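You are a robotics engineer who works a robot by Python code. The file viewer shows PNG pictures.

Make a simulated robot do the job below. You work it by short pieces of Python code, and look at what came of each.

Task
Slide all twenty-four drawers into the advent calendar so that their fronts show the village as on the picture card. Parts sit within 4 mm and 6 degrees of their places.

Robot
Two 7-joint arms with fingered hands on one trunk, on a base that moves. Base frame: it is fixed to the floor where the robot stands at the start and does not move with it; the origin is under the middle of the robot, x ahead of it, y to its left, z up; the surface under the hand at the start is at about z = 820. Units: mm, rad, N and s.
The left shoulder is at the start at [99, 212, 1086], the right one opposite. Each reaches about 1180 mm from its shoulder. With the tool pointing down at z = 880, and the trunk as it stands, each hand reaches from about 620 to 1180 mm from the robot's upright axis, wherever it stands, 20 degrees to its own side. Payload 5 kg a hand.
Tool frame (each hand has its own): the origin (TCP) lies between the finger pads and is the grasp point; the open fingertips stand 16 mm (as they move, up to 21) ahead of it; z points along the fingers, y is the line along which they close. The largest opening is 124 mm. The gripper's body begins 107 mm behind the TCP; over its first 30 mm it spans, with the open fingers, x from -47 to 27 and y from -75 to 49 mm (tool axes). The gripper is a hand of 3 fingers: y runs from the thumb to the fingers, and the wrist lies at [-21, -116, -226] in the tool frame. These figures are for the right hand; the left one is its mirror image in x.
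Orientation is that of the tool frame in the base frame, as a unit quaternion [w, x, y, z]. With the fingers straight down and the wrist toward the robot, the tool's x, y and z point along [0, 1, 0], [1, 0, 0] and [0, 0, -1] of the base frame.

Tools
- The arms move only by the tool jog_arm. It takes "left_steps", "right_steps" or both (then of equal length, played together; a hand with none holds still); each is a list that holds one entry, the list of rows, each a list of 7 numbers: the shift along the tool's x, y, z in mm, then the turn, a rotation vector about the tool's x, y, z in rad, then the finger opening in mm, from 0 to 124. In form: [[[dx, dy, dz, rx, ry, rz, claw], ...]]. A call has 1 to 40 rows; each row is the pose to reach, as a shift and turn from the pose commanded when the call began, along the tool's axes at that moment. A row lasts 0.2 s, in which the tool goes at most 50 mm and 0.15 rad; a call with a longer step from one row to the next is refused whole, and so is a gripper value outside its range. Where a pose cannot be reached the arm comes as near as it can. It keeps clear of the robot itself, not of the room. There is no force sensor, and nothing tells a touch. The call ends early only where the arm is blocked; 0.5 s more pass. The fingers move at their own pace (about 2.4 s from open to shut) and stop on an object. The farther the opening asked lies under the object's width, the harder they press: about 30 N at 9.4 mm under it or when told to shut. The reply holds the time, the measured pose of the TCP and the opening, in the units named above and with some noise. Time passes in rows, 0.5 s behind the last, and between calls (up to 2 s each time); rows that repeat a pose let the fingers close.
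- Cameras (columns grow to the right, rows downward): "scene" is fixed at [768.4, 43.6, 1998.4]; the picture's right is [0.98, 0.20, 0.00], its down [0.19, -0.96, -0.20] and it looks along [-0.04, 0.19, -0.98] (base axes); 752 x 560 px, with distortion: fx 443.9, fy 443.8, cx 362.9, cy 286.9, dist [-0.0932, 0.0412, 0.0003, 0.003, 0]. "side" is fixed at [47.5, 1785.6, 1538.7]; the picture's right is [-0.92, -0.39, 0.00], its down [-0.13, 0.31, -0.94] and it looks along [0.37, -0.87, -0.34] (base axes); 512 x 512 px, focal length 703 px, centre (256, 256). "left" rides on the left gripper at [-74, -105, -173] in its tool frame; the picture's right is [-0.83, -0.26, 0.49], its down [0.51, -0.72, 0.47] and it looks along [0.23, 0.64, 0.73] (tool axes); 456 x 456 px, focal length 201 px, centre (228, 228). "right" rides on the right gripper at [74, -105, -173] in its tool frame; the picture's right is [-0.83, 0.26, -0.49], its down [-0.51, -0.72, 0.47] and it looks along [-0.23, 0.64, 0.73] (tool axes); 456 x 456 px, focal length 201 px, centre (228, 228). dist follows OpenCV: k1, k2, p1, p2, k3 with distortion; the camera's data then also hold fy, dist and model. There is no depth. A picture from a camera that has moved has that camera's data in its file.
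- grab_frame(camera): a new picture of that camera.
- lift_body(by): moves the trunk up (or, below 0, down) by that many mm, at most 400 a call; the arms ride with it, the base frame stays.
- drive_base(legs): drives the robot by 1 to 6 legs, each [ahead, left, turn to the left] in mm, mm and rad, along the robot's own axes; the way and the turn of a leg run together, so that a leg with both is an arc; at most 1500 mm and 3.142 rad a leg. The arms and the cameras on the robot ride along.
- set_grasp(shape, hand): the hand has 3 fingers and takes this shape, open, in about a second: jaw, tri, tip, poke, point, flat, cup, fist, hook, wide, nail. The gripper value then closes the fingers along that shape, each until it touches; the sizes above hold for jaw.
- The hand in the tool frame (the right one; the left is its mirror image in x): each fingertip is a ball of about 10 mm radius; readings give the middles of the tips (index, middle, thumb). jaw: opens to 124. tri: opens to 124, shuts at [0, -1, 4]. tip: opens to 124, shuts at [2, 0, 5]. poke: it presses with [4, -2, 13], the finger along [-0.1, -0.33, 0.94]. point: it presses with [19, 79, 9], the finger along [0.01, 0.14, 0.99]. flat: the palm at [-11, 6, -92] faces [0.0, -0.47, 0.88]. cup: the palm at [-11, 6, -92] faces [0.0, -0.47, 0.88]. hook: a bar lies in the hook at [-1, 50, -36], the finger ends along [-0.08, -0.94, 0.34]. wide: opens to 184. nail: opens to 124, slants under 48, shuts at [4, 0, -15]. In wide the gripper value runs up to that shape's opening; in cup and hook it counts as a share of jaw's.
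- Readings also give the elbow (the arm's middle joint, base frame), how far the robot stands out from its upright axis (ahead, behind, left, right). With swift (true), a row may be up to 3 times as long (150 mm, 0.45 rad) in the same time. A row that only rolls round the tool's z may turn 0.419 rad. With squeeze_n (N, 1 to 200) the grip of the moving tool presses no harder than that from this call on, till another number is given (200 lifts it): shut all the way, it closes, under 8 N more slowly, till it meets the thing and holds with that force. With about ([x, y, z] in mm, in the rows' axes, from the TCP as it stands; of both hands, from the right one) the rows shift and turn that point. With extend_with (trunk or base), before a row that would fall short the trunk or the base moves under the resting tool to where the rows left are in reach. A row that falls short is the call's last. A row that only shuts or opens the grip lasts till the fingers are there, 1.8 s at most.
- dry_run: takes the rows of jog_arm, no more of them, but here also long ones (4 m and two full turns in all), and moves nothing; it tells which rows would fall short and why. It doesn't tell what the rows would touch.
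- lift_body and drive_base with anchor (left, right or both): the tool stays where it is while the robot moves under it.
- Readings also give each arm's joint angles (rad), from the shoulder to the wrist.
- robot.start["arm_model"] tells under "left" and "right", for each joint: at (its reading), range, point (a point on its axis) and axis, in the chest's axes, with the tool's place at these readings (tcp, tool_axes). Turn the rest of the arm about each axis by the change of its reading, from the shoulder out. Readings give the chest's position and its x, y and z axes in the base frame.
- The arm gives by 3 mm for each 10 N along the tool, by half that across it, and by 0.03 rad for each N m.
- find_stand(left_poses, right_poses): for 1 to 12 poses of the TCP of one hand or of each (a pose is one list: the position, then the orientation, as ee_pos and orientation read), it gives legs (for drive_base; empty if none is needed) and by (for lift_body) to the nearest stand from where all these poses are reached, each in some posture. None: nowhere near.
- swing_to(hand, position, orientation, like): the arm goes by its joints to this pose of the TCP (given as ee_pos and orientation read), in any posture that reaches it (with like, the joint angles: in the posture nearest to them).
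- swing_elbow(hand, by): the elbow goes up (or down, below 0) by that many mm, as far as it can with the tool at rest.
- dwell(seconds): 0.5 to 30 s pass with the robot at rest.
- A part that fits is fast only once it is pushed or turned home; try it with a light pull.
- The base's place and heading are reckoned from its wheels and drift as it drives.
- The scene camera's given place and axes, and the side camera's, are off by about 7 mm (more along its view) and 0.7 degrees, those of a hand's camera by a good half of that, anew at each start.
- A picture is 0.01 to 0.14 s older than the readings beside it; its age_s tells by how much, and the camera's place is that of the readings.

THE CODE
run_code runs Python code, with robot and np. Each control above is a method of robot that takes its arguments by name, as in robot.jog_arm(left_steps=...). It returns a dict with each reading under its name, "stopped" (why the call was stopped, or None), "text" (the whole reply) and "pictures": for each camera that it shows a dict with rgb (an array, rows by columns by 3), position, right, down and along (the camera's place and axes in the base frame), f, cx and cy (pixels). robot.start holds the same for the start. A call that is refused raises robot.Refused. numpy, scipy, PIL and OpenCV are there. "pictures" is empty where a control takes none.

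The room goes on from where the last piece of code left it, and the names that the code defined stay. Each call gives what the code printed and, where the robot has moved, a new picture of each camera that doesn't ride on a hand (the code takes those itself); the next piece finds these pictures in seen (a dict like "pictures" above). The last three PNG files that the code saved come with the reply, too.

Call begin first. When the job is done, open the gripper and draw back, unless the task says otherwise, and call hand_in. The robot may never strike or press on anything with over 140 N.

Request:
begin()

```text
The code runs in /workdir/runs/start0.
time: 0.0
left_ee_pos: [428.1, 504.2, 1163.7]
left_orientation: [-0.001, 0.707, 0.707, 0.0]
left_finger_gap: 123.6
left_shape: jaw
left_fingertips: [[-9.0, 71.7, 3.9], [16.3, 71.3, 4.8], [-0.7, -71.5, 1.3]]
left_joint angles: [0.517, 1.391, 1.131, 2.192, 1.677, -1.941, 0.492]
left_elbow: [110.1, 686.9, 1032.0]
right_ee_pos: [787.0, -71.5, 1164.8]
right_orientation: [0.0, 0.707, 0.707, 0.0]
right_finger_gap: 123.5
right_shape: jaw
right_fingertips: [[8.6, 70.7, 3.5], [-16.3, 71.8, 4.7], [0.1, -72.6, 2.0]]
right_joint angles: [2.142, 0.429, -0.784, 1.709, 0.935, -2.011, 0.873]
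right_elbow: [545.4, -387.5, 1083.8]
trunk travel left (down, up): [-275.0, 288.0]
robot x, y, heading: [2.6, -1.9, 0.002]
stands out: [883.0, 297.0, 769.0, 481.0]
chest position: [83.0, -0.1, 1098.3]
chest axes: [[0.8074, 0.0, -0.59], [0.0, 1.0, 0.0], [0.59, 0.0, 0.8074]]
at 0 s; pictures: scene, side
```

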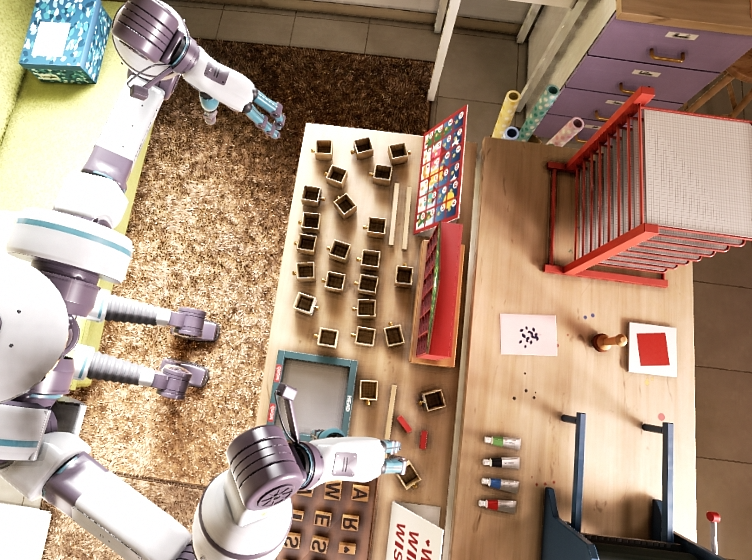

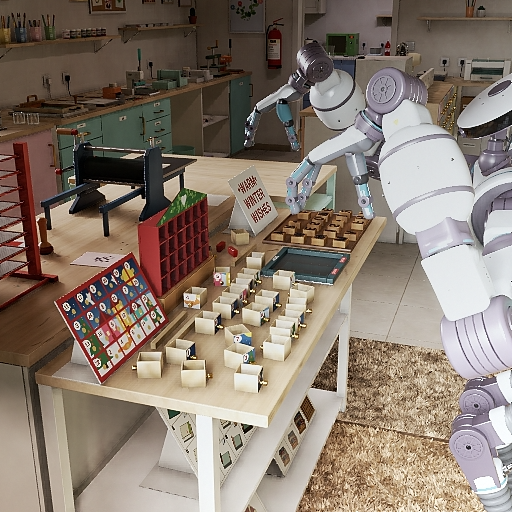

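```python
import cv2, json, os
from PIL import Image
print(robot.start.keys())
print(json.dumps(robot.start['arm_model'])[:3000])
def save(name,im,s=1):
    im=np.asarray(im)
    if s!=1: im=cv2.resize(im,None,fx=s,fy=s,interpolation=cv2.INTER_CUBIC)
    Image.fromarray(im).save(name)
P=robot.start['pictures']
print({k:{a:b for a,b in v.items() if a!='rgb'} for k,v in P.items()})
save('scene_z.png',P['scene']['rgb'][90:520,250:490],3)
save('side_z.png',P['side']['rgb'][170:420,30:390],3)
l=robot.grab_frame(camera='left'); r=robot.grab_frame(camera='right')
print(l.keys())
save('hands.png',np.hstack([l['pictures']['left']['rgb'],r['pictures']['right']['rgb']]),2)
print({a:b for a,b in l['pictures']['left'].items() if a!='rgb'})
print(os.getcwd())
```

```text
dict_keys(['stopped', 'text', 'time', 'left_ee_pos', 'left_orientation', 'left_finger_gap', 'left_shape', 'left_fingertips', 'left_joint angles', 'left_elbow', 'right_ee_pos', 'right_orientation', 'right_finger_gap', 'right_shape', 'right_fingertips', 'right_joint angles', 'right_elbow', 'trunk travel left (down, up)', 'robot x, y, heading', 'stands out', 'chest position', 'chest axes', 'pictures', 'arm_model'])
{"left": {"at": [0.51662, 1.3912, 1.13132, 2.19196, 1.67779, -1.94081, 0.49288], "range": [[-1.15192, 2.96706], [-0.40143, 2.56563], [-2.56563, 2.56563], [0.03491, 2.51327], [-2.86234, 2.86234], [-2.00713, 2.00713], [-3.00197, 3.00197]], "point": [[20.0, 127.9, 0.0], [20.0, 211.7, 0.0], [32.7, 352.9, -22.3], [59.7, 688.2, -39.0], [45.5, 658.0, 103.0], [13.0, 525.5, 370.5], [65.7, 525.5, 354.5]], "axis": [[0.0, -1.0, 0.0], [0.8695, 0.0, 0.4939], [-0.0882, -0.9839, 0.1553], [0.9936, -0.076, 0.0831], [0.1082, 0.4412, -0.8909], [-0.137, -0.881, -0.4529], [-0.9571, 0.0, 0.2897]], "slides": [false, false, false, false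, false, false, false], "tcp": [239.6, 504.2, 256.7], "tool_axes": [[0.0, 1.0, 0.0001], [0.8074, 0.0, 0.5901], [0.5901, 0.0001, -0.8074]]}, "right": {"at": [2.14117, 0.42918, -0.784, 1.7078, 0.93515, -2.0101, 0.87179], "range": [[-1.15192, 2.96706], [-0.40143, 2.56563], [-2.56563, 2.56563], [0.03491, 2.51327], [-2.86234, 2.86234], [-2.00713, 2.00713], [-3.00197, 3.00197]], "point": [[20.0, -128.0, 0.0], [20.0, -211.7, 0.0], [129.8, -271.5, 70.5], [381.3, -387.8, 262.0], [374.2, -301.5, 379.3], [302.6, -93.4, 583.7], [355.2, -93.4, 567.7]], "axis": [[0.0, -1.0, 0.0], [0.54, 0.0, -0.8417], [0.7653, -0.4161, 0.491], [-0.6293, -0.6438, 0.4352], [-0.2383, 0.6929, 0.6805], [0.2216, -0.6434, 0.7328], [0.9572, -0.0001, -0.2896]], "slides": [false, false, false, false, false, false, false], "tcp": [529.2, -72.1, 469.9], "tool_axes": [[0.0001, 1.0, -0.0001], [0.8073, 0.0, 0.5902], [0.5902, -0.0001, -0.8073]]}}
{'scene': {'position': array([ 768.4,   43.6, 1998.4]), 'right': array([0.9801, 0.1987, 0.    ]), 'down': array([ 0.1949, -0.9609, -0.1967]), 'along': array([-0.0391,  0.1928, -0.9805]), 'f': 443.9, 'cx': 362.9, 'cy': 286.9, 'fy': 443.8, 'dist': array([-0.0932,  0.0412,  0.0003,  0.003 ,  0.    ]), 'model': 'radial', 'age_s': 0.031}, 'right': {'position': array([6.8310e+02, 1.0000e+00, 1.3394e+03]), 'right': array([ 0.262 , -0.8295,  0.4932]), 'down': array([-0.722 , -0.5076, -0.4701]), 'along': array([ 0.6404, -0.2329, -0.7319]), 'f': 201.1, 'cx': 228.0, 'cy': 228.0, 'age_s': 0.041}, 'left': {'position': array([ 323.5,  429.6, 1337.5]), 'right': array([-0.2615, -0.8308, -0.4913]), 'down': array([-0.7218,  0.5063, -0.4719]), 'along': array([ 0.6408,  0.2313, -0.7321]), 'f': 201.1, 'cx': 228.0, 'cy': 228.0, 'age_s': 0.038}, 'side': {'position': array([  47.5, 1785.6, 1538.7]),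 'right': array([-0.9216, -0.3881,  0.    ]), 'down': array([-0.1314,  0.312 , -0.9409]), 'along': array([ 0.3652, -0.8672, -0.3386]), 'f': 703.4, 'cx': 256.0, 'cy': 256.0, 'age_s': 0.053}}
dict_keys(['stopped', 'text', 'taken', 'pictures'])
{'position': array([ 323.5,  429.6, 1337.5]), 'right': array([-0.2615, -0.8308, -0.4913]), 'down': array([-0.7218,  0.5063, -0.4719]), 'along': array([ 0.6408,  0.2313, -0.7321]), 'f': 201.1, 'cx': 228.0, 'cy': 228.0, 'age_s': 0.038}
/workdir/runs/start0
at 0 s; pictures: scene_z.png, side_z.png, hands.png
```

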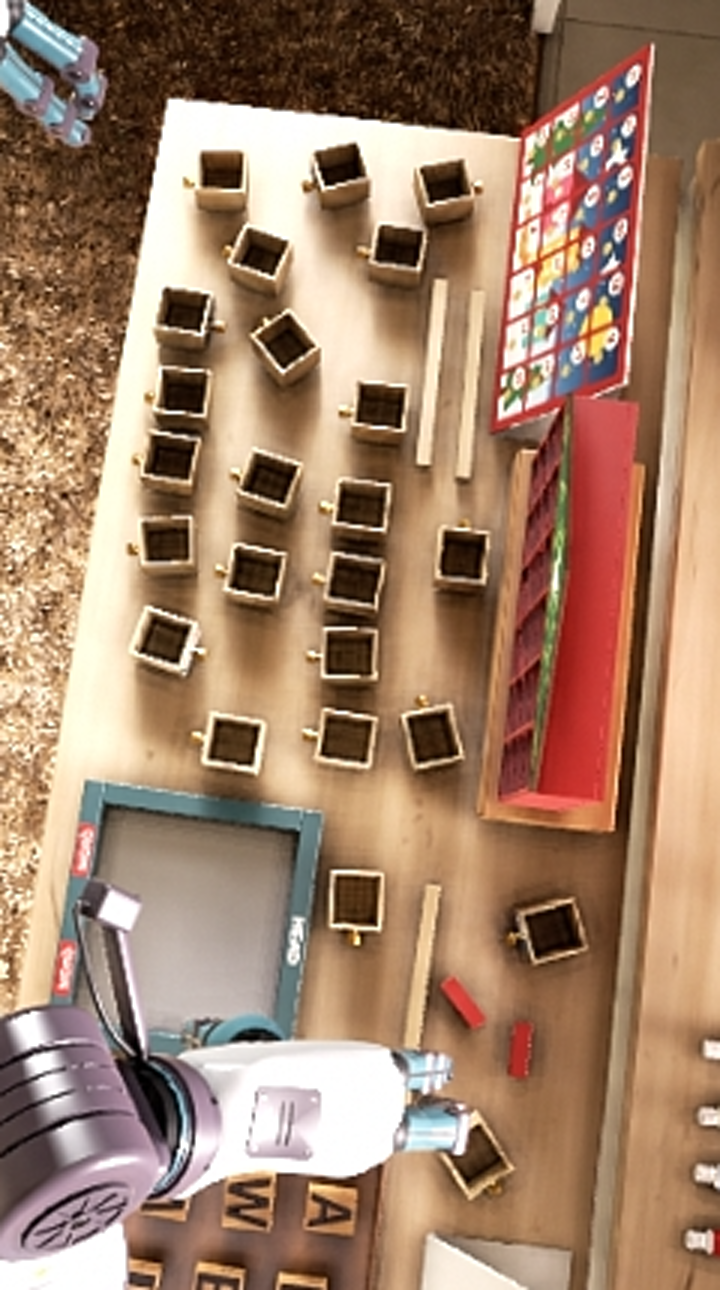

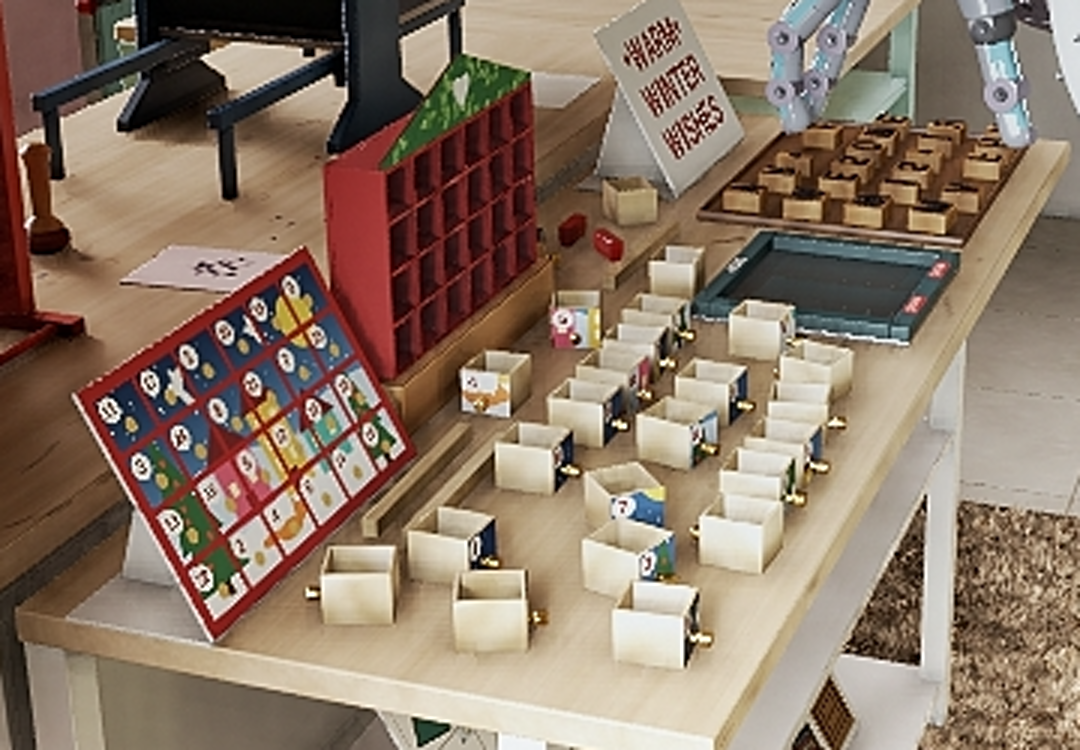

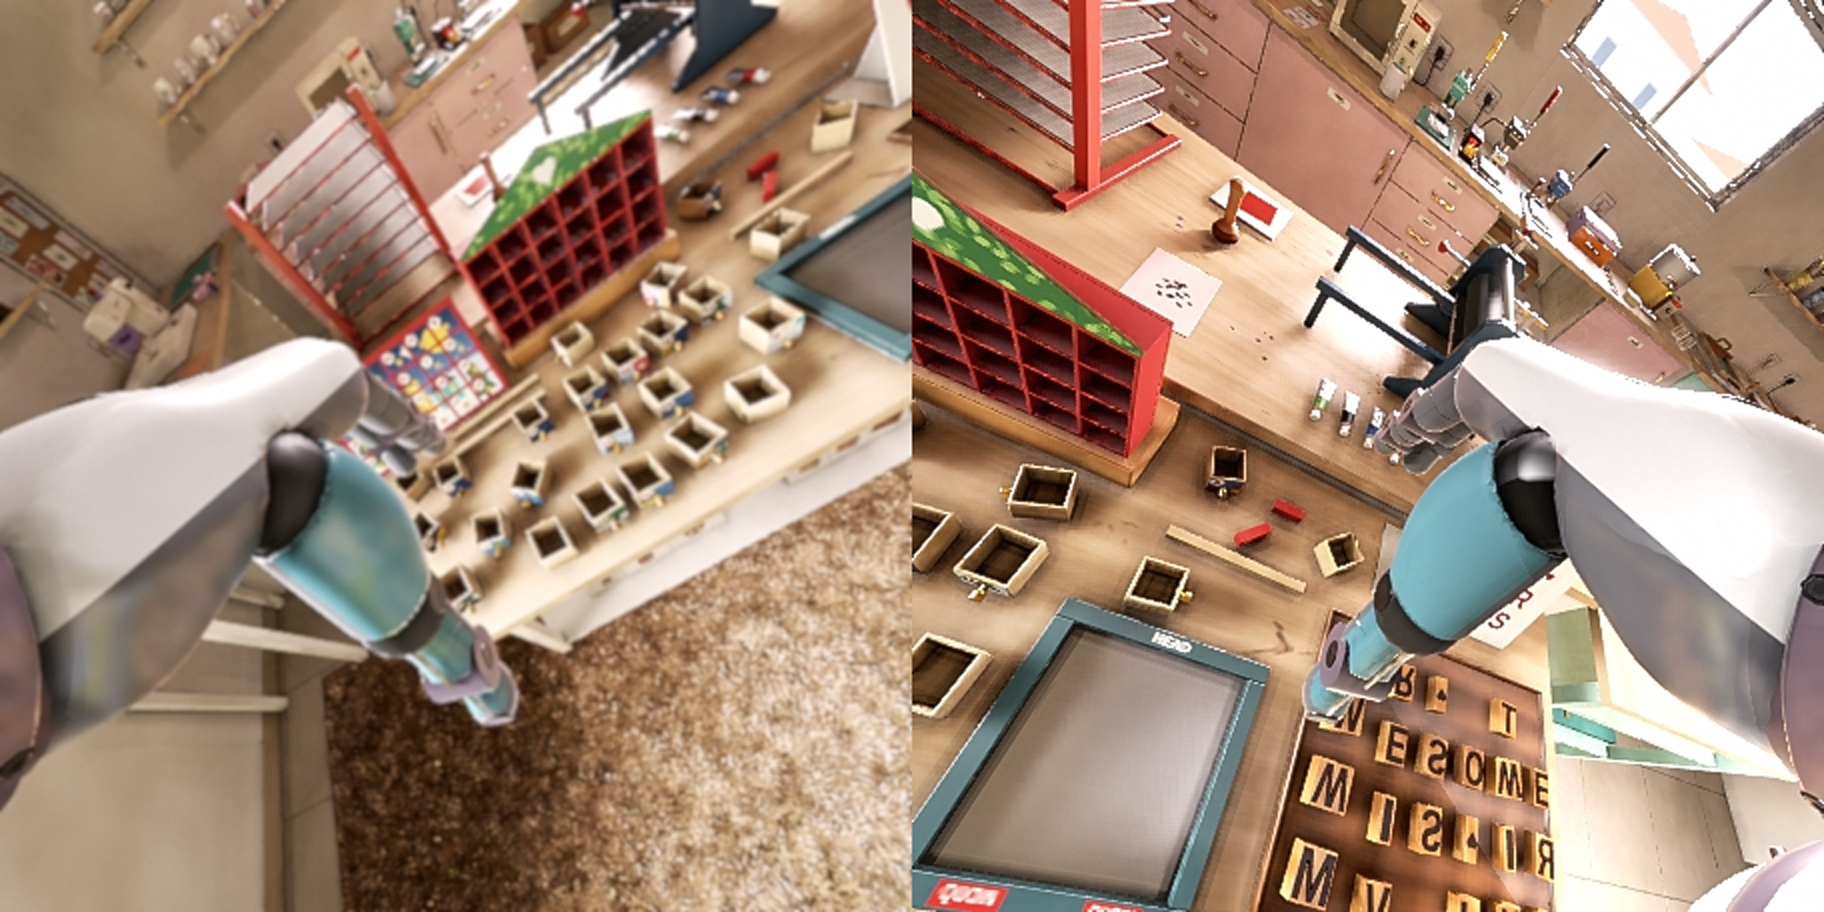

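```python
lib = r'''
import numpy as np, cv2, pickle
from PIL import Image
from scipy.spatial.transform import Rotation as Rot, Slerp
from scipy.optimize import least_squares
np.set_printoptions(precision=2,suppress=True,linewidth=160)
def save(name,im,s=1):
    im=np.asarray(im)
    if s!=1: im=cv2.resize(im,None,fx=s,fy=s,interpolation=cv2.INTER_CUBIC)
    Image.fromarray(im).save(name)
def q2R(q): return Rot.from_quat([q[1],q[2],q[3],q[0]]).as_matrix()
def R2q(R):
    q=Rot.from_matrix(R).as_quat(); return [float(q[3]),float(q[0]),float(q[1]),float(q[2])]
def rv(v): return Rot.from_rotvec(np.asarray(v,float)).as_matrix()
def Rz(d): return rv([0,0,np.radians(d)])
def Ry(d): return rv([0,np.radians(d),0])
def Rx(d): return rv([np.radians(d),0,0])
def camR(c):
    R=np.array([c['right'],c['down'],c['along']],float).T
    u,s,vt=np.linalg.svd(R); return u@vt
def proj(c,P):
    P=np.atleast_2d(np.asarray(P,float)); X=(P-c['position'])@camR(c)
    x=X[:,0]/X[:,2]; y=X[:,1]/X[:,2]
    if 'dist' in c:
        k1,k2,p1,p2,k3=c['dist']; r2=x*x+y*y; k=1+k1*r2+k2*r2*r2+k3*r2**3
        x,y=x*k+2*p1*x*y+p2*(r2+2*x*x), y*k+p1*(r2+2*y*y)+2*p2*x*y
    return np.stack([c['f']*x+c['cx'],c.get('fy',c['f'])*y+c['cy']],1)
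def ray(c,uv):
    uv=np.atleast_2d(np.asarray(uv,float))
    K=np.array([[c['f'],0,c['cx']],[0,c.get('fy',c['f']),c['cy']],[0,0,1]])
    n=cv2.undistortPoints(uv.reshape(-1,1,2),K,np.array(c.get('dist',np.zeros(5)),float)).reshape(-1,2)
    d=np.c_[n,np.ones(len(n))]@camR(c).T
    return d/np.linalg.norm(d,axis=1,keepdims=True)
def onz(c,uv,z):
    d=ray(c,uv); t=(z-c['position'][2])/d[:,2]; return c['position']+d*t[:,None]
def tri(obs):
    A=np.zeros((3,3)); b=np.zeros(3)
    for c,uv in obs:
        d=ray(c,uv)[0]; M=np.eye(3)-np.outer(d,d); A+=M; b+=M@c['position']
    p=np.linalg.solve(A,b)
    return p,[float(np.linalg.norm(proj(c,p)[0]-uv)) for c,uv in obs]
'''
open('lib0.py','w').write(lib); exec(lib)
S0=P['scene']; D0=P['side']; R0=r['pictures']['right']; L0=l['pictures']['left']
zs=lambda u,v:((u+.5)/3-.5+250,(v+.5)/3-.5+90)
pts=[(222,176),(340,172),(445,188),(260,255),(398,250),(185,316),(287,343),(182,393),(380,408),(170,459),(270,481),(362,504),(165,542),(255,572),(355,580),(463,555),(165,640),(348,653),(233,742),(346,738),(432,737),(357,900),(550,930),(478,1155)]
DR=onz(S0,[zs(*p) for p in pts],860)
for i,d in enumerate(DR): print(i,d)
print('table',onz(S0,[zs(168,98),zs(520,137),zs(20,1000)],820))
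sd=lambda u,v:((u+.5)/3-.5+30,(v+.5)/3-.5+170)
print('cal top left front',tri([(S0,zs(572,398)),(D0,sd(382,172))]))
print('cal top right front',tri([(S0,zs(535,790)),(D0,sd(531,75))]))
print('cal bot right front',tri([(S0,zs(499,792)),(D0,sd(537,262))]))
print('cal top left back',tri([(S0,zs(638,404)),(D0,sd(326,163))]))
print('card TL',tri([(S0,zs(653,45)),(D0,sd(75,392))]))
print('card TR',tri([(S0,zs(628,385)),(D0,sd(303,246))]))
print('card BR',tri([(S0,zs(492,432)),(D0,sd(416,453))]))
print('card BL',tri([(S0,zs(521,135)),(D0,sd(216,638))]))
print('table corner',tri([(S0,zs(168,98)),(D0,sd(718,738))]))
```

```text
0 [534.86 636.28 860.  ]
1 [642.92 661.9  860.  ]
2 [742.64 665.18 860.  ]
3 [587.36 564.16 860.  ]
4 [711.53 594.2  860.  ]
5 [532.84 491.61 860.  ]
6 [630.06 484.01 860.  ]
7 [547.   418.46 860.  ]
8 [724.96 439.62 860.  ]
9 [550.44 355.76 860.  ]
10 [642.41 353.4  860.  ]
11 [726.6  348.86 860.  ]
12 [563.28 280.62 860.  ]
13 [646.85 269.94 860.  ]
14 [734.04 280.31 860.  ]
15 [822.43 321.11 860.  ]
16 [582.88 195.4  860.  ]
17 [740.77 215.91 860.  ]
18 [659.64 120.92 860.  ]
19 [753.57 143.6  860.  ]
20 [825.38 159.03 860.  ]
21 [789.34  12.32 860.  ]
22 [952.12  19.83 860.  ]
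23 [ 926.05 -169.51  860.  ]
table [[ 454.86  730.54  820.  ]
 [ 803.79  756.37  820.  ]
 [ 522.09 -131.54  820.  ]]
cal top left front (array([ 875.26,  415.17, 1040.71]), [1.1538418681339846, 1.1071355790205508])
cal top right front (array([ 895.48,  117.9 , 1045.34]), [0.288190628809528, 0.224500547456427])
cal bot right front (array([890.11, 124.35, 867.01]), [0.45304171005425925, 0.40774446075755016])
cal top left back (array([ 924.34,  419.32, 1043.45]), [0.9108434459320479, 0.8622141660233548])
card TL (array([899.63, 768.78, 988.58]), [1.713367096589612, 2.207285505669761])
card TR (array([924.41, 457.02, 985.61]), [1.3760303754745515, 1.397432525297823])
card BR (array([832.85, 452.52, 821.65]), [1.3419857640863095, 1.5515818390031209])
card BL (array([808.92, 760.68, 822.2 ]), [1.8589208759579965, 2.7074332659118827])
table corner (array([458.8 , 733.88, 817.41]), [1.6707926694778885, 2.6790480365821816])
at 0 s; pictures: none, as the robot has not moved
```

```python
lib1 = r'''
ST={'last':robot.start}
CUR={}; GAP={'left':124.,'right':124.}
class Halt(Exception): pass
def note(r):
    if 'right_ee_pos' in r: ST['last']=r
    return r
def meas(h='right',r=None):
    r=r or ST['last']; return np.array(r[h+'_ee_pos'],float),q2R(r[h+'_orientation'])
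def ang(Ra,Rb): return np.degrees(np.linalg.norm(Rot.from_matrix(Ra.T@Rb).as_rotvec()))
def measavg(h='right',n=4):
    ps=[];qs=[];tips=[]
    for i in range(n):
        r=note(robot.dwell(seconds=0.5)); p,R=meas(h,r); ps.append(p); qs.append(R); tips.append(r[h+'_fingertips'])
    ST['tips']=np.mean(tips,0)
    return np.mean(ps,0),Rot.from_matrix(qs).mean().as_matrix()
def sync(h='right',n=4): CUR[h]=measavg(h,n); return CUR[h]
def play(h,poses,tol=6,**kw):
    """poses: list of (p,R,gap) absolute, one per row"""
    r=None
    for i in range(0,len(poses),40):
        ch=poses[i:i+40]; p0,R0=CUR[h]
        rows=[[float(v) for v in list(R0.T@(np.asarray(p,float)-p0))+list(Rot.from_matrix(R0.T@R).as_rotvec())+[g]] for p,R,g in ch]
        r=note(robot.jog_arm(**{h+'_steps':[rows]},**kw))
        CUR[h]=(np.array(ch[-1][0],float),ch[-1][1].copy()); GAP[h]=ch[-1][2]
        pm,Rm=meas(h,r)
        if r['stopped'] or np.linalg.norm(pm-CUR[h][0])>tol or ang(Rm,CUR[h][1])>3:
            msg='stopped=%s want %s got %s ang %.1f | %s'%(r['stopped'],CUR[h][0],pm,ang(Rm,CUR[h][1]),r['text'][:300])
            if r['stopped']: CUR[h]=(pm,Rm)
            raise Halt(msg)
    return r
def seg(pa,Ra,pb,Rb,g,step=30,rstep=0.1,ease=True):
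    pa=np.asarray(pa,float);pb=np.asarray(pb,float)
    w=Rot.from_matrix(Ra.T@Rb).as_rotvec()
    n=int(max(1,np.ceil(max(np.linalg.norm(pb-pa)/step,np.linalg.norm(w)/rstep))))
    if ease and n>2:
        v=np.r_[0.33,0.66,np.ones(n-1),0.66,0.33]; ts=np.cumsum(v)/v.sum()
    else: ts=np.arange(1,n+1)/n
    return [(pa+(pb-pa)*t,Ra@rv(w*t),g) for t in ts]
def goto(p=None,R=None,g=None,h='right',step=30,rstep=0.1,hold=0,**kw):
    p0,R0=CUR[h]; p=p0 if p is None else p; R=R0 if R is None else R; g=GAP[h] if g is None else g
    s=seg(p0,R0,p,R,g,step,rstep); return play(h,s+[s[-1]]*hold,**kw)
def grip(g,h='right',n=2,**kw):
    p0,R0=CUR[h]; return play(h,[(p0,R0,g)]*n,**kw)
def swing(p,R,h='right',like=None):
    kw={} if like is None else {'like':[float(v) for v in like]}
    r=note(robot.swing_to(hand=h,position=[float(v) for v in p],orientation=R2q(R),**kw)); CUR[h]=(np.array(p,float),R.copy())
    if r['stopped']: CUR[h]=meas(h,r); raise Halt(r['text'])
    return r
def grab(cam='right'): return robot.grab_frame(camera=cam)['pictures'][cam]
AM=robot.start['arm_model']
def chest(r=None):
    r=r or ST['last']; return np.array(r['chest position'],float),np.array(r['chest axes'],float).T
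def fk(h,q,ch=None):
    m=AM[h]; R=np.eye(3); t=np.zeros(3); pts=[]
    for a,p,q0,qi in zip(m['axis'],m['point'],m['at'],q):
        a=np.array(a)/np.linalg.norm(a); p=np.array(p); pts.append(R@p+t)
        Ri=rv(a*(qi-q0)); t=t+R@(p-Ri@p); R=R@Ri
    cp,cR=ch or chest()
    return cp+cR@(R@np.array(m['tcp'])+t), cR@R@np.array(m['tool_axes']).T, np.array(pts)@cR.T+cp
'''
open('lib1.py','w').write(lib1); exec(lib1)
for i in range(5):
    r=note(robot.dwell(seconds=0.5)); c=grab()
    print(r['time'],r['right_ee_pos'],r['right_orientation'],r['right_fingertips'],r['right_joint angles'],r['chest position'],r['robot x, y, heading'],c['position'],c['along']*1000)
print(fk('right',r['right_joint angles']))
sync('right'); sync('left')
for sh in ['tip','tri','nail','jaw']:
    r=note(robot.set_grasp(shape=sh,hand='right')); print(sh,r['right_finger_gap'],r['right_fingertips'])
    for g in [70,56,44,20,0]:
        r=grip(g,n=3); print('  ',g,r['right_finger_gap'],r['right_fingertips'],r['time'])
print(r['text'])
```

```text
0.5 [787.0, -71.5, 1164.9] [0.0, 0.707, 0.707, 0.0] [[8.6, 70.7, 3.5], [-16.3, 71.8, 4.7], [0.1, -72.6, 2.0]] [2.142, 0.429, -0.784, 1.709, 0.935, -2.011, 0.871] [83.0, -0.1, 1098.3] [2.6, -1.9, 0.002] [ 683.     1.  1339.4] [ 640.4 -233.  -731.8]
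1.0 [787.0, -71.5, 1164.8] [0.0, 0.707, 0.707, 0.0] [[8.6, 70.7, 3.5], [-16.3, 71.8, 4.7], [0.1, -72.6, 2.0]] [2.142, 0.429, -0.784, 1.709, 0.935, -2.011, 0.873] [83.0, -0.1, 1098.3] [2.6, -1.9, 0.002] [ 683.     1.  1339.4] [ 640.4 -232.9 -731.9]
1.5 [787.0, -71.5, 1164.8] [0.0, 0.707, 0.707, 0.0] [[8.6, 70.7, 3.5], [-16.3, 71.8, 4.7], [0.1, -72.6, 2.0]] [2.142, 0.429, -0.784, 1.709, 0.935, -2.011, 0.873] [83.0, -0.1, 1098.3] [2.6, -1.9, 0.002] [ 683.     1.  1339.4] [ 640.4 -232.9 -731.9]
2.0 [787.0, -71.5, 1164.8] [0.0, 0.707, 0.707, 0.0] [[8.6, 70.7, 3.5], [-16.3, 71.8, 4.7], [0.1, -72.6, 2.0]] [2.142, 0.429, -0.784, 1.709, 0.935, -2.011, 0.873] [83.0, -0.1, 1098.3] [2.6, -1.9, 0.002] [ 683.1    1.  1339.4] [ 640.3 -232.9 -731.9]
2.5 [787.0, -71.5, 1164.8] [0.0, 0.707, 0.707, 0.0] [[8.6, 70.7, 3.5], [-16.3, 71.8, 4.7], [0.1, -72.6, 2.0]] [2.142, 0.429, -0.784, 1.709, 0.935, -2.011, 0.873] [83.0, -0.1, 1098.3] [2.6, -1.9, 0.002] [ 683.     1.  1339.4] [ 640.4 -233.  -731.9]
(array([ 787.01,  -71.98, 1166.08]), array([[ 0.,  1.,  0.],
       [ 1., -0., -0.],
       [-0.,  0., -1.]]), array([[  99.15, -128.1 , 1086.5 ],
       [  99.15, -211.8 , 1086.5 ],
       [ 229.41, -271.58, 1078.75],
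       [ 545.47, -387.82, 1085.24],
       [ 608.7 , -301.42, 1184.21],
       [ 670.94,  -93.2 , 1391.53],
       [ 704.01,  -93.22, 1347.61]]))
tip 116.0 [[0.9, 70.9, 3.5], [-12.9, -3.2, -56.3], [0.1, -72.6, 2.0]]
   70 71.4 [[-0.2, 45.3, 4.9], [-13.1, -4.0, -57.0], [-0.4, -46.2, 4.4]] 9.3
   56 56.1 [[1.5, 37.4, 4.7], [-13.1, -4.0, -57.0], [0.2, -38.8, 4.4]] 10.7
   44 46.5 [[1.1, 32.3, 5.0], [-13.1, -4.0, -57.0], [-0.1, -32.5, 3.3]] 12.1
   20 17.9 [[1.6, 20.9, 6.4], [-13.1, -4.0, -57.0], [0.1, -21.2, 4.2]] 13.9
   0 0.0 [[4.1, 5.9, 5.1], [-12.0, -3.5, -61.9], [-1.4, -9.5, 3.9]] 15.6
tri 114.8 [[12.1, 64.3, 6.1], [-12.4, 60.6, 4.7], [-0.2, -70.2, 3.3]]
   70 71.8 [[11.6, 44.1, 5.0], [-11.9, 44.7, 5.1], [-0.2, -46.6, 4.0]] 18.6
   56 56.5 [[12.5, 38.5, 5.2], [-11.7, 36.4, 4.0], [0.1, -39.4, 2.9]] 20.0
   44 44.7 [[12.0, 31.4, 5.0], [-13.1, 31.7, 4.3], [0.1, -32.8, 3.9]] 21.4
   20 19.9 [[12.5, 19.8, 4.3], [-12.9, 20.2, 5.1], [-0.1, -21.2, 4.0]] 23.0
   0 0.1 [[12.8, 7.3, 3.7], [-13.2, 5.6, 3.6], [0.0, -2.8, 2.2]] 24.7
nail 112.6 [[3.6, 64.0, 6.1], [-12.8, -4.7, -56.1], [-0.3, -65.4, 4.0]]
   70 71.2 [[0.2, 43.5, 4.3], [-12.6, -4.9, -56.9], [-1.3, -46.1, 2.6]] 27.4
   56 56.4 [[1.6, 37.0, -8.2], [-12.6, -4.9, -56.9], [1.2, -36.7, -8.6]] 28.7
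   44 44.0 [[2.4, 31.9, -13.8], [-12.5, -4.2, -57.0], [2.1, -33.4, -15.7]] 30.1
   20 20.2 [[4.9, 19.9, -14.5], [-12.5, -4.2, -57.0], [3.0, -20.8, -16.0]] 32.0
   0 0.0 [[7.0, 4.8, -14.8], [-13.4, -5.0, -63.4], [2.0, -9.3, -17.0]] 33.9
jaw 114.6 [[7.7, 66.0, 5.3], [-16.0, 67.0, 6.1], [-0.3, -67.1, 4.3]]
   70 69.0 [[7.9, 44.1, 5.0], [-15.7, 45.3, 4.6], [0.2, -45.5, 3.3]] 36.8
   56 55.9 [[8.8, 37.5, 4.9], [-14.9, 37.9, 4.7], [-0.1, -38.9, 3.8]] 38.2
   44 41.8 [[7.5, 32.2, 4.2], [-16.2, 32.7, 4.9], [-0.3, -31.7, 4.1]] 39.5
   20 18.6 [[8.3, 19.0, 5.2], [-16.2, 19.0, 5.3], [0.2, -19.7, 3.1]] 41.3
   0 0.1 [[7.8, 4.7, 4.9], [-14.9, 1.8, 3.2], [-0.8, -4.3, 1.3]] 43.0
time: 43.0
left_ee_pos: [428.1, 504.2, 1163.7]
left_orientation: [-0.001, 0.707, 0.707, 0.0]
left_finger_gap: 123.6
left_shape: jaw
left_fingertips: [[-9.0, 71.7, 3.9], [16.3, 71.3, 4.8], [-0.7, -71.5, 1.3]]
left_joint angles: [0.517, 1.391, 1.131, 2.192, 1.677, -1.941, 0.492]
left_elbow: [110.1, 686.9, 1032.0]
right_ee_pos: [787.0, -71.5, 1164.8]
right_orientation: [0.0, 0.707, 0.707, 0.0]
right_finger_gap: 0.1
right_shape: jaw
right_fingertips: [[7.8, 4.7, 4.9], [-14.9, 1.8, 3.2], [-0.8, -4.3, 1.3]]
right_joint angles: [2.142, 0.429, -0.784, 1.709, 0.935, -2.011, 0.873]
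right_elbow: [545.4, -387.5, 1083.8]
right joints allow a turn about the tool's z of: [1.745, -2.443]
trunk travel left (down, up): [-275.0, 288.0]
robot x, y, heading: [2.6, -1.9, 0.002]
stands out: [844.0, 297.0, 769.0, 481.0]
chest position: [83.0, -0.1, 1098.3]
chest axes: [[0.8074, 0.0, -0.59], [0.0, 1.0, 0.0], [0.59, 0.0, 0.8074]]
at 43 s; pictures: scene, side
```

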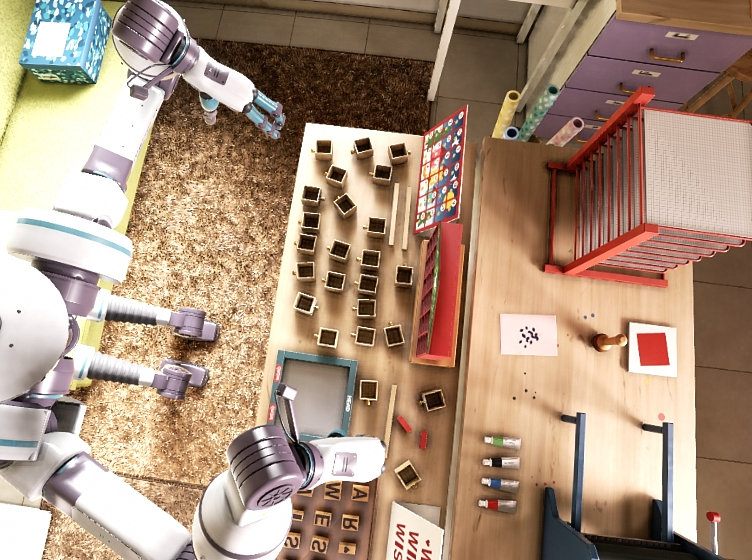

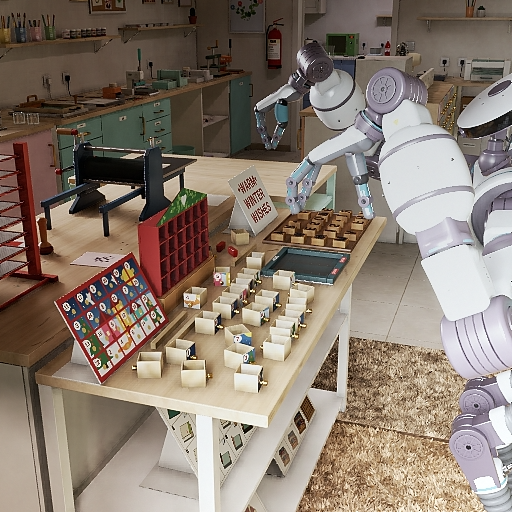

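```python
lib2 = r'''
def RB(a,yaw=0.):
    a=np.radians(a); return Rz(yaw)@np.array([[np.cos(a),0,np.sin(a)],[0,-1,0],[np.sin(a),0,-np.cos(a)]]).T
def RA(a,yaw=0.): return RB(a,yaw)@Rz(180)
def ik(h,p,R,q0,ch=None,w=0.5):
    rg=np.array(AM[h]['range']); q0=np.clip(q0,rg[:,0]+.02,rg[:,1]-.02)
    def f(q):
        pp,RR,_=fk(h,q,ch); return np.r_[pp-p,300*Rot.from_matrix(R.T@RR).as_rotvec(),w*(q-q0)]
    s=least_squares(f,q0,bounds=(rg[:,0]+.01,rg[:,1]-.01),max_nfev=60)
    return s.x,float(np.linalg.norm(s.fun[:6]))
'''
open('lib2.py','w').write(lib2); exec(lib2)
q0=np.array(ST['last']['right_joint angles'])
cp,cR=chest()
for cfg,RR in (('B',RB),('A',RA)):
  for sh in ([0,300,500] if cfg=='B' else [0,250]):
    ch=(cp+np.array([-0.077*sh,sh,0]),cR); print(cfg,'shift',sh)
    for p in [(860,145,890),(850,390,890),(860,145,1020),(850,390,1020),(520,636,845),(560,195,845),(700,594,845),(935,20,845)]:
        qs=q0.copy(); qs[5]=-1.0; qs[6]=q0[6]+(1.2 if cfg=='B' else -1.2)
        q,e=ik('right',np.array(p,float),RR(45,4),qs,ch)
        print('  ',p,q,round(e,1),'elbow',fk('right',q,ch)[2][3])
# sofa edge
print(onz(S0,[(152,110),(97,370)],450), onz(S0,[(152,110),(97,370)],600))
```

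```text
B shift 0
   (860, 145, 890) [ 2.15  0.02 -1.62  1.43  0.67 -2.    2.99] 8.4 elbow [ 577.5  -184.49 1061.64]
   (850, 390, 890) [ 2.11 -0.39 -1.57  0.98  0.59 -1.9   2.94] 51.1 elbow [ 526.08    3.82 1048.72]
   (860, 145, 1020) [ 2.41  0.01 -1.66  1.42  0.92 -2.    2.99] 2.2 elbow [ 568.33 -180.88 1181.91]
   (850, 390, 1020) [ 2.34 -0.39 -1.57  0.98  0.79 -1.92  2.9 ] 51.8 elbow [ 523.47    3.82 1146.92]
   (520, 636, 845) [ 1.7  -0.39 -1.51  1.56  0.21 -2.    2.99] 250.2 elbow [475.95   3.76 882.18]
   (560, 195, 845) [ 1.95  0.16 -1.56  2.03  0.58 -2.    2.99] 179.9 elbow [ 562.21 -251.28  967.34]
   (700, 594, 845) [ 1.92 -0.39 -1.51  1.29  0.42 -1.87  2.99] 194.8 elbow [511.67   3.76 970.09]
   (935, 20, 845) [ 1.91  0.2  -1.37  1.43  0.3  -1.93  2.73] 0.0 elbow [ 557.03 -272.77  956.82]
B shift 300
   (860, 145, 890) [ 1.88  0.57 -1.27  1.81  0.34 -1.96  2.65] 0.0 elbow [ 479.09 -141.3   963.72]
   (850, 390, 890) [ 2.15  0.12 -1.62  1.51  0.65 -2.    2.99] 0.2 elbow [ 554.56   65.69 1059.94]
   (860, 145, 1020) [ 2.18  0.59 -1.38  1.8   0.6  -2.    2.67] 0.0 elbow [ 494.26 -146.92 1084.56]
   (850, 390, 1020) [ 2.39  0.12 -1.64  1.5   0.88 -2.    2.96] 0.0 elbow [ 547.55   67.   1172.68]
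   (520, 636, 845) [ 2.27 -0.39 -1.74  1.4   1.08 -2.    2.99] 173.3 elbow [ 504.34  303.35 1108.1 ]
   (560, 195, 845) [ 1.86  0.85 -1.51  2.5   0.45 -2.    2.99] 99.9 elbow [ 400.61 -246.79  974.11]
   (700, 594, 845) [ 1.25 -0.39 -0.95  1.5  -0.81 -2.    2.26] 52.2 elbow [344.35 297.65 748.36]
   (935, 20, 845) [ 1.8   0.69 -1.2   1.63  0.29 -1.67  2.52] 0.0 elbow [ 441.52 -188.91  945.69]
B shift 500
   (860, 145, 890) [ 1.79  0.88 -1.13  1.82  0.36 -1.7   2.48] 0.0 elbow [367.58 -60.85 967.58]
   (850, 390, 890) [ 1.89  0.48 -1.29  1.76  0.33 -1.99  2.67] 0.0 elbow [483.02  97.03 963.04]
   (860, 145, 1020) [ 1.99  0.88 -1.13  1.82  0.5  -1.8   2.38] 0.0 elbow [ 387.15  -59.3  1033.33]
   (850, 390, 1020) [ 2.23  0.5  -1.45  1.75  0.65 -2.    2.74] 0.0 elbow [ 496.7    88.97 1105.23]
   (520, 636, 845) [ 1.89  0.32 -1.53  2.19  0.5  -2.    2.99] 175.4 elbow [503.39 170.28 944.14]
   (560, 195, 845) [ 1.93  1.13 -1.58  2.5   0.45 -2.    2.99] 24.9 elbow [ 289.34 -128.73 1022.76]
   (700, 594, 845) [ 2.04  0.25 -1.59  1.84  0.6  -2.    2.99] 76.6 elbow [ 527.01  204.62 1010.95]
   (935, 20, 845) [ 1.75  0.91 -1.09  1.52  0.36 -1.38  2.36] 0.0 elbow [354.82 -69.23 960.4 ]
A shift 0
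   (860, 145, 890) [ 1.85  0.38 -1.15  1.68  0.96 -0.95 -0.68] 0.0 elbow [ 531.99 -360.99  943.04]
   (850, 390, 890) [ 1.93 -0.08 -1.25  1.29  0.8  -0.92 -0.54] 0.0 elbow [ 559.11 -139.93  970.47]
   (860, 145, 1020) [ 2.    0.35 -1.06  1.66  1.09 -1.09 -0.69] 0.0 elbow [ 553.51 -345.54 1009.98]
   (850, 390, 1020) [ 2.09 -0.11 -1.16  1.26  0.92 -1.04 -0.58] 0.0 elbow [ 569.68 -127.29 1045.97]
   (520, 636, 845) [ 1.95 -0.39 -1.57  1.5   0.46 -1.03  0.14] 63.9 elbow [513.96   3.82 978.68]
   (560, 195, 845) [ 1.71  0.34 -1.32  2.32  0.48 -1.33 -0.1 ] 0.0 elbow [ 510.7  -340.86  876.37]
   (700, 594, 845) [ 2.05 -0.39 -1.57  1.16  0.68 -0.83 -0.07] 19.1 elbow [ 522.87    3.82 1022.02]
   (935, 20, 845) [ 1.76  0.51 -1.05  1.54  1.17 -0.86 -1.04] 0.0 elbow [ 499.51 -416.22  918.84]
A shift 250
   (860, 145, 890) [ 1.71  0.75 -0.93  1.75  1.32 -0.93 -1.1 ] 0.0 elbow [ 414.65 -268.18  930.72]
   (850, 390, 890) [ 1.85  0.39 -1.15  1.66  0.98 -0.94 -0.7 ] 0.0 elbow [ 513.09 -112.06  945.23]
   (860, 145, 1020) [ 1.85  0.7  -0.83  1.73  1.37 -1.13 -1.05] 0.0 elbow [ 447.3  -250.78  978.34]
   (850, 390, 1020) [ 2.    0.35 -1.06  1.64  1.1  -1.09 -0.72] 0.0 elbow [ 534.12  -95.74 1009.47]
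   (520, 636, 845) [ 1.79 -0.06 -1.44  1.98  0.41 -1.36  0.01] 0.0 elbow [517.86 104.64 902.2 ]
   (560, 195, 845) [ 1.89  1.06 -1.43  2.5   0.76 -0.81 -0.25] 5.5 elbow [ 331.85 -362.9  1010.14]
   (700, 594, 845) [ 1.81  0.07 -1.31  1.73  0.58 -1.09 -0.28] 0.0 elbow [526.22  40.6  910.49]
   (935, 20, 845) [ 1.6   0.73 -0.73  1.45  1.49 -1.01 -1.52] 0.0 elbow [ 402.86 -262.08  897.51]
[[-270.34  890.18  450.  ]
 [-161.02 -134.89  450.  ]] [[-169.71  808.17  600.  ]
 [ -70.98 -117.6   600.  ]]
at 43 s; pictures: none, as the robot has not moved
```

```python
r=note(robot.lift_body(by=140)); print(r['stopped'],r['chest position'],r['chest axes'],r['right_ee_pos'],r['stands out'])
r=note(robot.drive_base(legs=[[-10,220,0]])); print(r['text'])
```

```text
None [59.6, -0.9, 1227.1] [[0.8757, -0.0001, -0.4829], [0.0, 1.0, -0.0001], [0.4829, 0.0, 0.8757]] [788.3, -71.0, 1304.9] [845.0, 266.0, 771.0, 463.0]
time: 48.4
left_ee_pos: [416.4, 723.3, 1303.7]
left_orientation: [-0.001, 0.706, 0.708, -0.002]
left_finger_gap: 123.6
left_shape: jaw
left_fingertips: [[-9.0, 71.7, 3.9], [16.3, 71.3, 4.8], [-0.7, -71.5, 1.3]]
left_joint angles: [0.688, 1.407, 0.82, 2.15, 1.644, -1.95, 0.494]
left_elbow: [98.5, 903.4, 1169.3]
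right_ee_pos: [777.7, 148.4, 1305.7]
right_orientation: [0.0, 0.706, 0.708, 0.0]
right_finger_gap: 0.1
right_shape: jaw
right_fingertips: [[10.3, 5.0, 5.0], [-14.9, 1.8, 3.2], [-0.8, -4.3, 1.3]]
right_joint angles: [2.011, 0.386, -0.749, 1.632, 0.878, -2.011, 0.805]
right_elbow: [519.0, -148.4, 1215.7]
trunk travel left (down, up): [-412.0, 151.0]
robot x, y, heading: [-13.8, 219.1, 0.003]
stands out: [844.0, 267.0, 771.0, 462.0]
chest position: [48.6, 217.7, 1227.6]
chest axes: [[0.876, 0.0019, -0.4823], [-0.0024, 1.0, -0.0004], [0.4823, 0.0015, 0.876]]
at 48 s; pictures: scene, side
```

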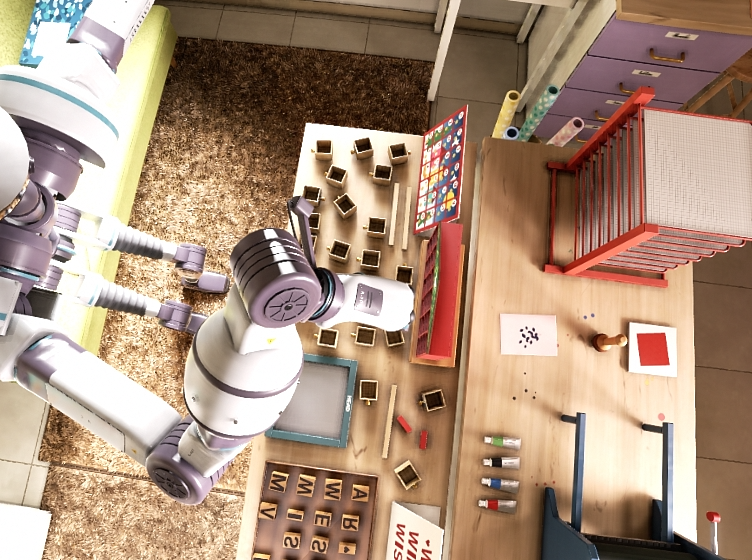

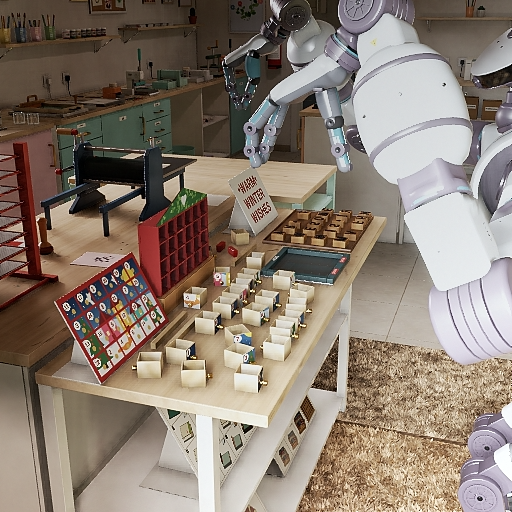

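```python
sync('right'); sync('left')
CT={};CRm={}
for h in ('right','left'):
    c=grab(h); p,R=CUR[h]; CT[h]=R.T@(c['position']-p); CRm[h]=R.T@camR(c); print(h,CT[h],CRm[h].T*100)
lib3 = r'''
def viewpose(target,R,d,uv=(140,220),h='right'):
    n=np.array([(uv[0]-228)/201.1,(uv[1]-228)/201.1,1]); n/=np.linalg.norm(n)
    return np.asarray(target,float)-R@(CT[h]+d*CRm[h]@n)
def spheres(p,R,g,h='right'):
    t=g/2+10
    S=[(0,-t,4,11),(0,-t-8,-30,15),(0,-max(t+5,50),-65,20),(8,t,4,11),(-16,t,4,11),(-4,t+8,-25,25),(-4,max(t,40),-60,30),
       (-8,-10,-100,50),(-12,-35,-135,55),(-21,-75,-175,60),(-21,-116,-226,85),(74,-105,-173,25),(40,-100,-180,25)]
    S=np.array(S,float)
    if h=='left': S[:,0]*=-1
    return S[:,:3]@R.T+p,S[:,3]
def boxd(P,c,R,half):
    q=np.abs((P-np.array(c))@R)-np.array(half); return np.linalg.norm(np.maximum(q,0),axis=1)+np.minimum(q.max(1),0)
OBST={'table':((700,100,720),Rz(4.4),(220,660,100)),'drawers':((690,390,840),Rz(4.4),(180,320,21)),
      'cal':((910,270,950),Rz(4),(28,152,100)),'gable':((888,268,1065),Rz(4),(6,110,35)),'card':((866,610,904),Rz(4.4)@Ry(29),(6,160,97)),
      'sign':((960,-340,900),Rz(4),(70,120,110)),'rack':((1400,520,1050),Rz(4),(230,200,230))}
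def clear(p,R,g,h='right',skip=()):
    C,r=spheres(np.asarray(p,float),R,g,h); return {k:round(float((boxd(C,*v)-r).min())) for k,v in OBST.items() if k not in skip}
def pathclear(p,R,g=None,h='right',skip=(),frm=None):
    g=GAP[h] if g is None else g; p0,R0=frm or CUR[h]; out={}
    for a,b,_ in seg(p0,R0,p,R,g,15,0.05,False):
        for k,v in clear(a,b,g,h,skip).items(): out[k]=min(out.get(k,1e9),v)
    return out
def dry(p,R,h='right'):
    p0,R0=CUR[h]; row=[float(v) for v in list(R0.T@(np.asarray(p,float)-p0))+list(Rot.from_matrix(R0.T@R).as_rotvec())+[GAP[h]]]
    return robot.dry_run(**{h+'_steps':[[row]]})['text']
def safego(p,R,h='right',m=12,skip=(),**kw):
    c=pathclear(p,R,h=h,skip=skip)
    if min(c.values())<m: raise Halt('path not clear %s'%c)
    return goto(p,R,h=h,**kw)
VIEWS=[]
def snap(h='right',n=1,tag=''):
    r=note(robot.dwell(seconds=0.5)); c=dict(grab(h))
    if n>1:
        ims=[c['rgb'].astype(np.float32)]+[grab(h)['rgb'].astype(np.float32) for i in range(n-1)]
        c['rgb']=np.clip(np.mean(ims,0)+.5,0,255).astype(np.uint8)
    c['tcp']=meas(h,r); c['tips']=np.array(r[h+'_fingertips']); c['h']=h; c['tag']=tag; c['q']=r[h+'_joint angles']; VIEWS.append(c); return c
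def rect(c,o,ex,ey,w,h,s=2,interp=cv2.INTER_CUBIC):
    """orthophoto of plane o+ex*u+ey*v ; u 0..w (right), v 0..h (down), s px/mm"""
    U,V=np.meshgrid((np.arange(int(w*s))+.5)/s,(np.arange(int(h*s))+.5)/s)
    Pw=np.asarray(o,float)+U.reshape(-1,1)*np.asarray(ex)+V.reshape(-1,1)*np.asarray(ey)
    uv=proj(c,Pw).astype(np.float32).reshape(U.shape+(2,))+np.float32(c.get('off',-0.5))
    return cv2.remap(c['rgb'],uv[...,0],uv[...,1],interp)
'''
open('lib3.py','w').write(lib3); exec(lib3)
r=note(robot.set_grasp(shape='tip',hand='right')); GAP['right']=124; grip(20)
R=RA(60,-25); p=viewpose((885,270,955),R,270,(150,215)); print(p,clear(p,R,20),pathclear(p,R),dry(p,R))
```

```text
right [  72.39 -102.7  -174.25] [[-82.98  26.29 -49.22]
 [-50.76 -72.19  47.03]
 [-23.17  64.02  73.25]]
left [ -72.6  -105.11 -176.5 ] [[-83.06 -26.13  49.18]
 [ 50.66 -72.13  47.24]
 [ 23.13  64.15  73.14]]
[ 873.76  226.4  1069.52] {'table': 230, 'drawers': 189, 'cal': 0, 'gable': -14, 'card': 186, 'sign': 425, 'rack': 288} {'table': 230, 'drawers': 189, 'cal': 0, 'gable': -17, 'card': 186, 'sign': 421, 'rack': 288} every row is in reach
right fingertips at the last pose, as now bent (base frame): [[886.0, 243.0, 1064.0], [833.0, 240.0, 1108.0], [867.0, 206.0, 1067.0]]
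at 56 s; pictures: scene, side
```

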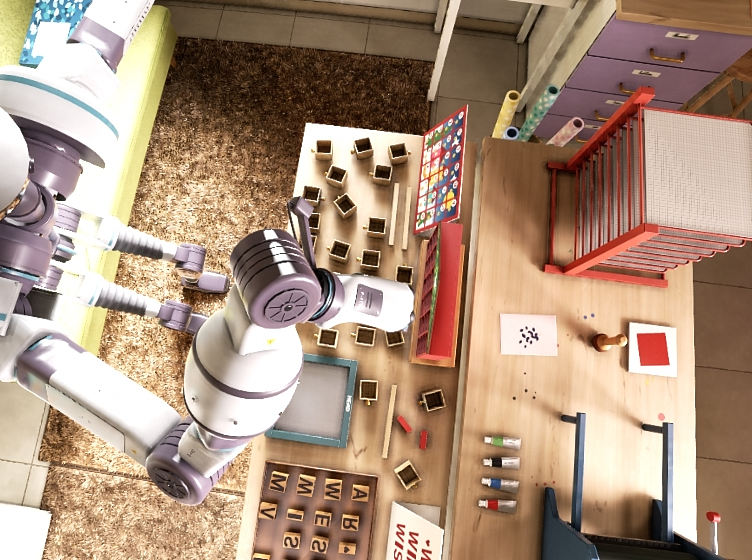

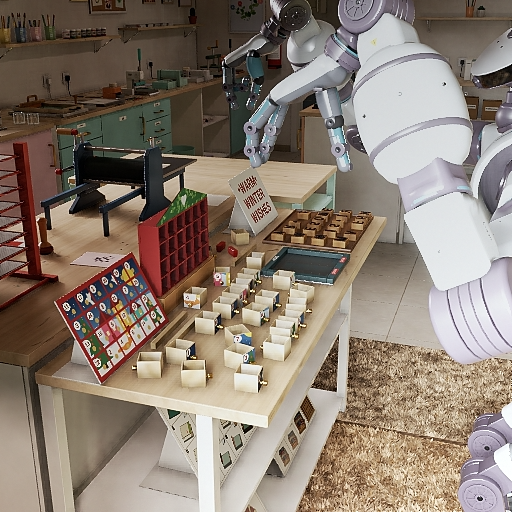

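```python
R=RA(65,-25); p=viewpose((885,270,955),R,320,(140,215)); print(p,pathclear(p,R))
safego(np.array([740,200,1250.]),R)
safego(p,R); c1=snap(tag='cal'); print(c1['tcp'][0],c1['q'],ST['last']['right_elbow'],ST['last']['chest position'])
R=RA(55,-15); p=viewpose((866,610,904),R,270,(140,215)); print(p,clear(p,R,20),pathclear(p,R),dry(p,R))
save('a.png',c1['rgb'],2)
```

```text
[ 826.41  225.99 1104.01] {'table': 264, 'drawers': 223, 'cal': 55, 'gable': 32, 'card': 223, 'sign': 433, 'rack': 335}
[ 824.9  225.4 1104.1] [1.925, 0.567, -1.389, 1.97, 0.356, -1.211, -0.024] [486.7, -217.3, 1161.1] [48.4, 218.7, 1227.3]
[ 877.24  567.13 1026.52] {'table': 187, 'drawers': 148, 'cal': 108, 'gable': 147, 'card': 27, 'sign': 685, 'rack': 259} {'table': 187, 'drawers': 148, 'cal': 4, 'gable': 0, 'card': 27, 'sign': 447, 'rack': 259} every row is in reach
right fingertips at the last pose, as now bent (base frame): [[886.0, 586.0, 1020.0], [838.0, 573.0, 1069.0], [874.0, 546.0, 1024.0]]
at 63 s; pictures: scene, side, a.png
```

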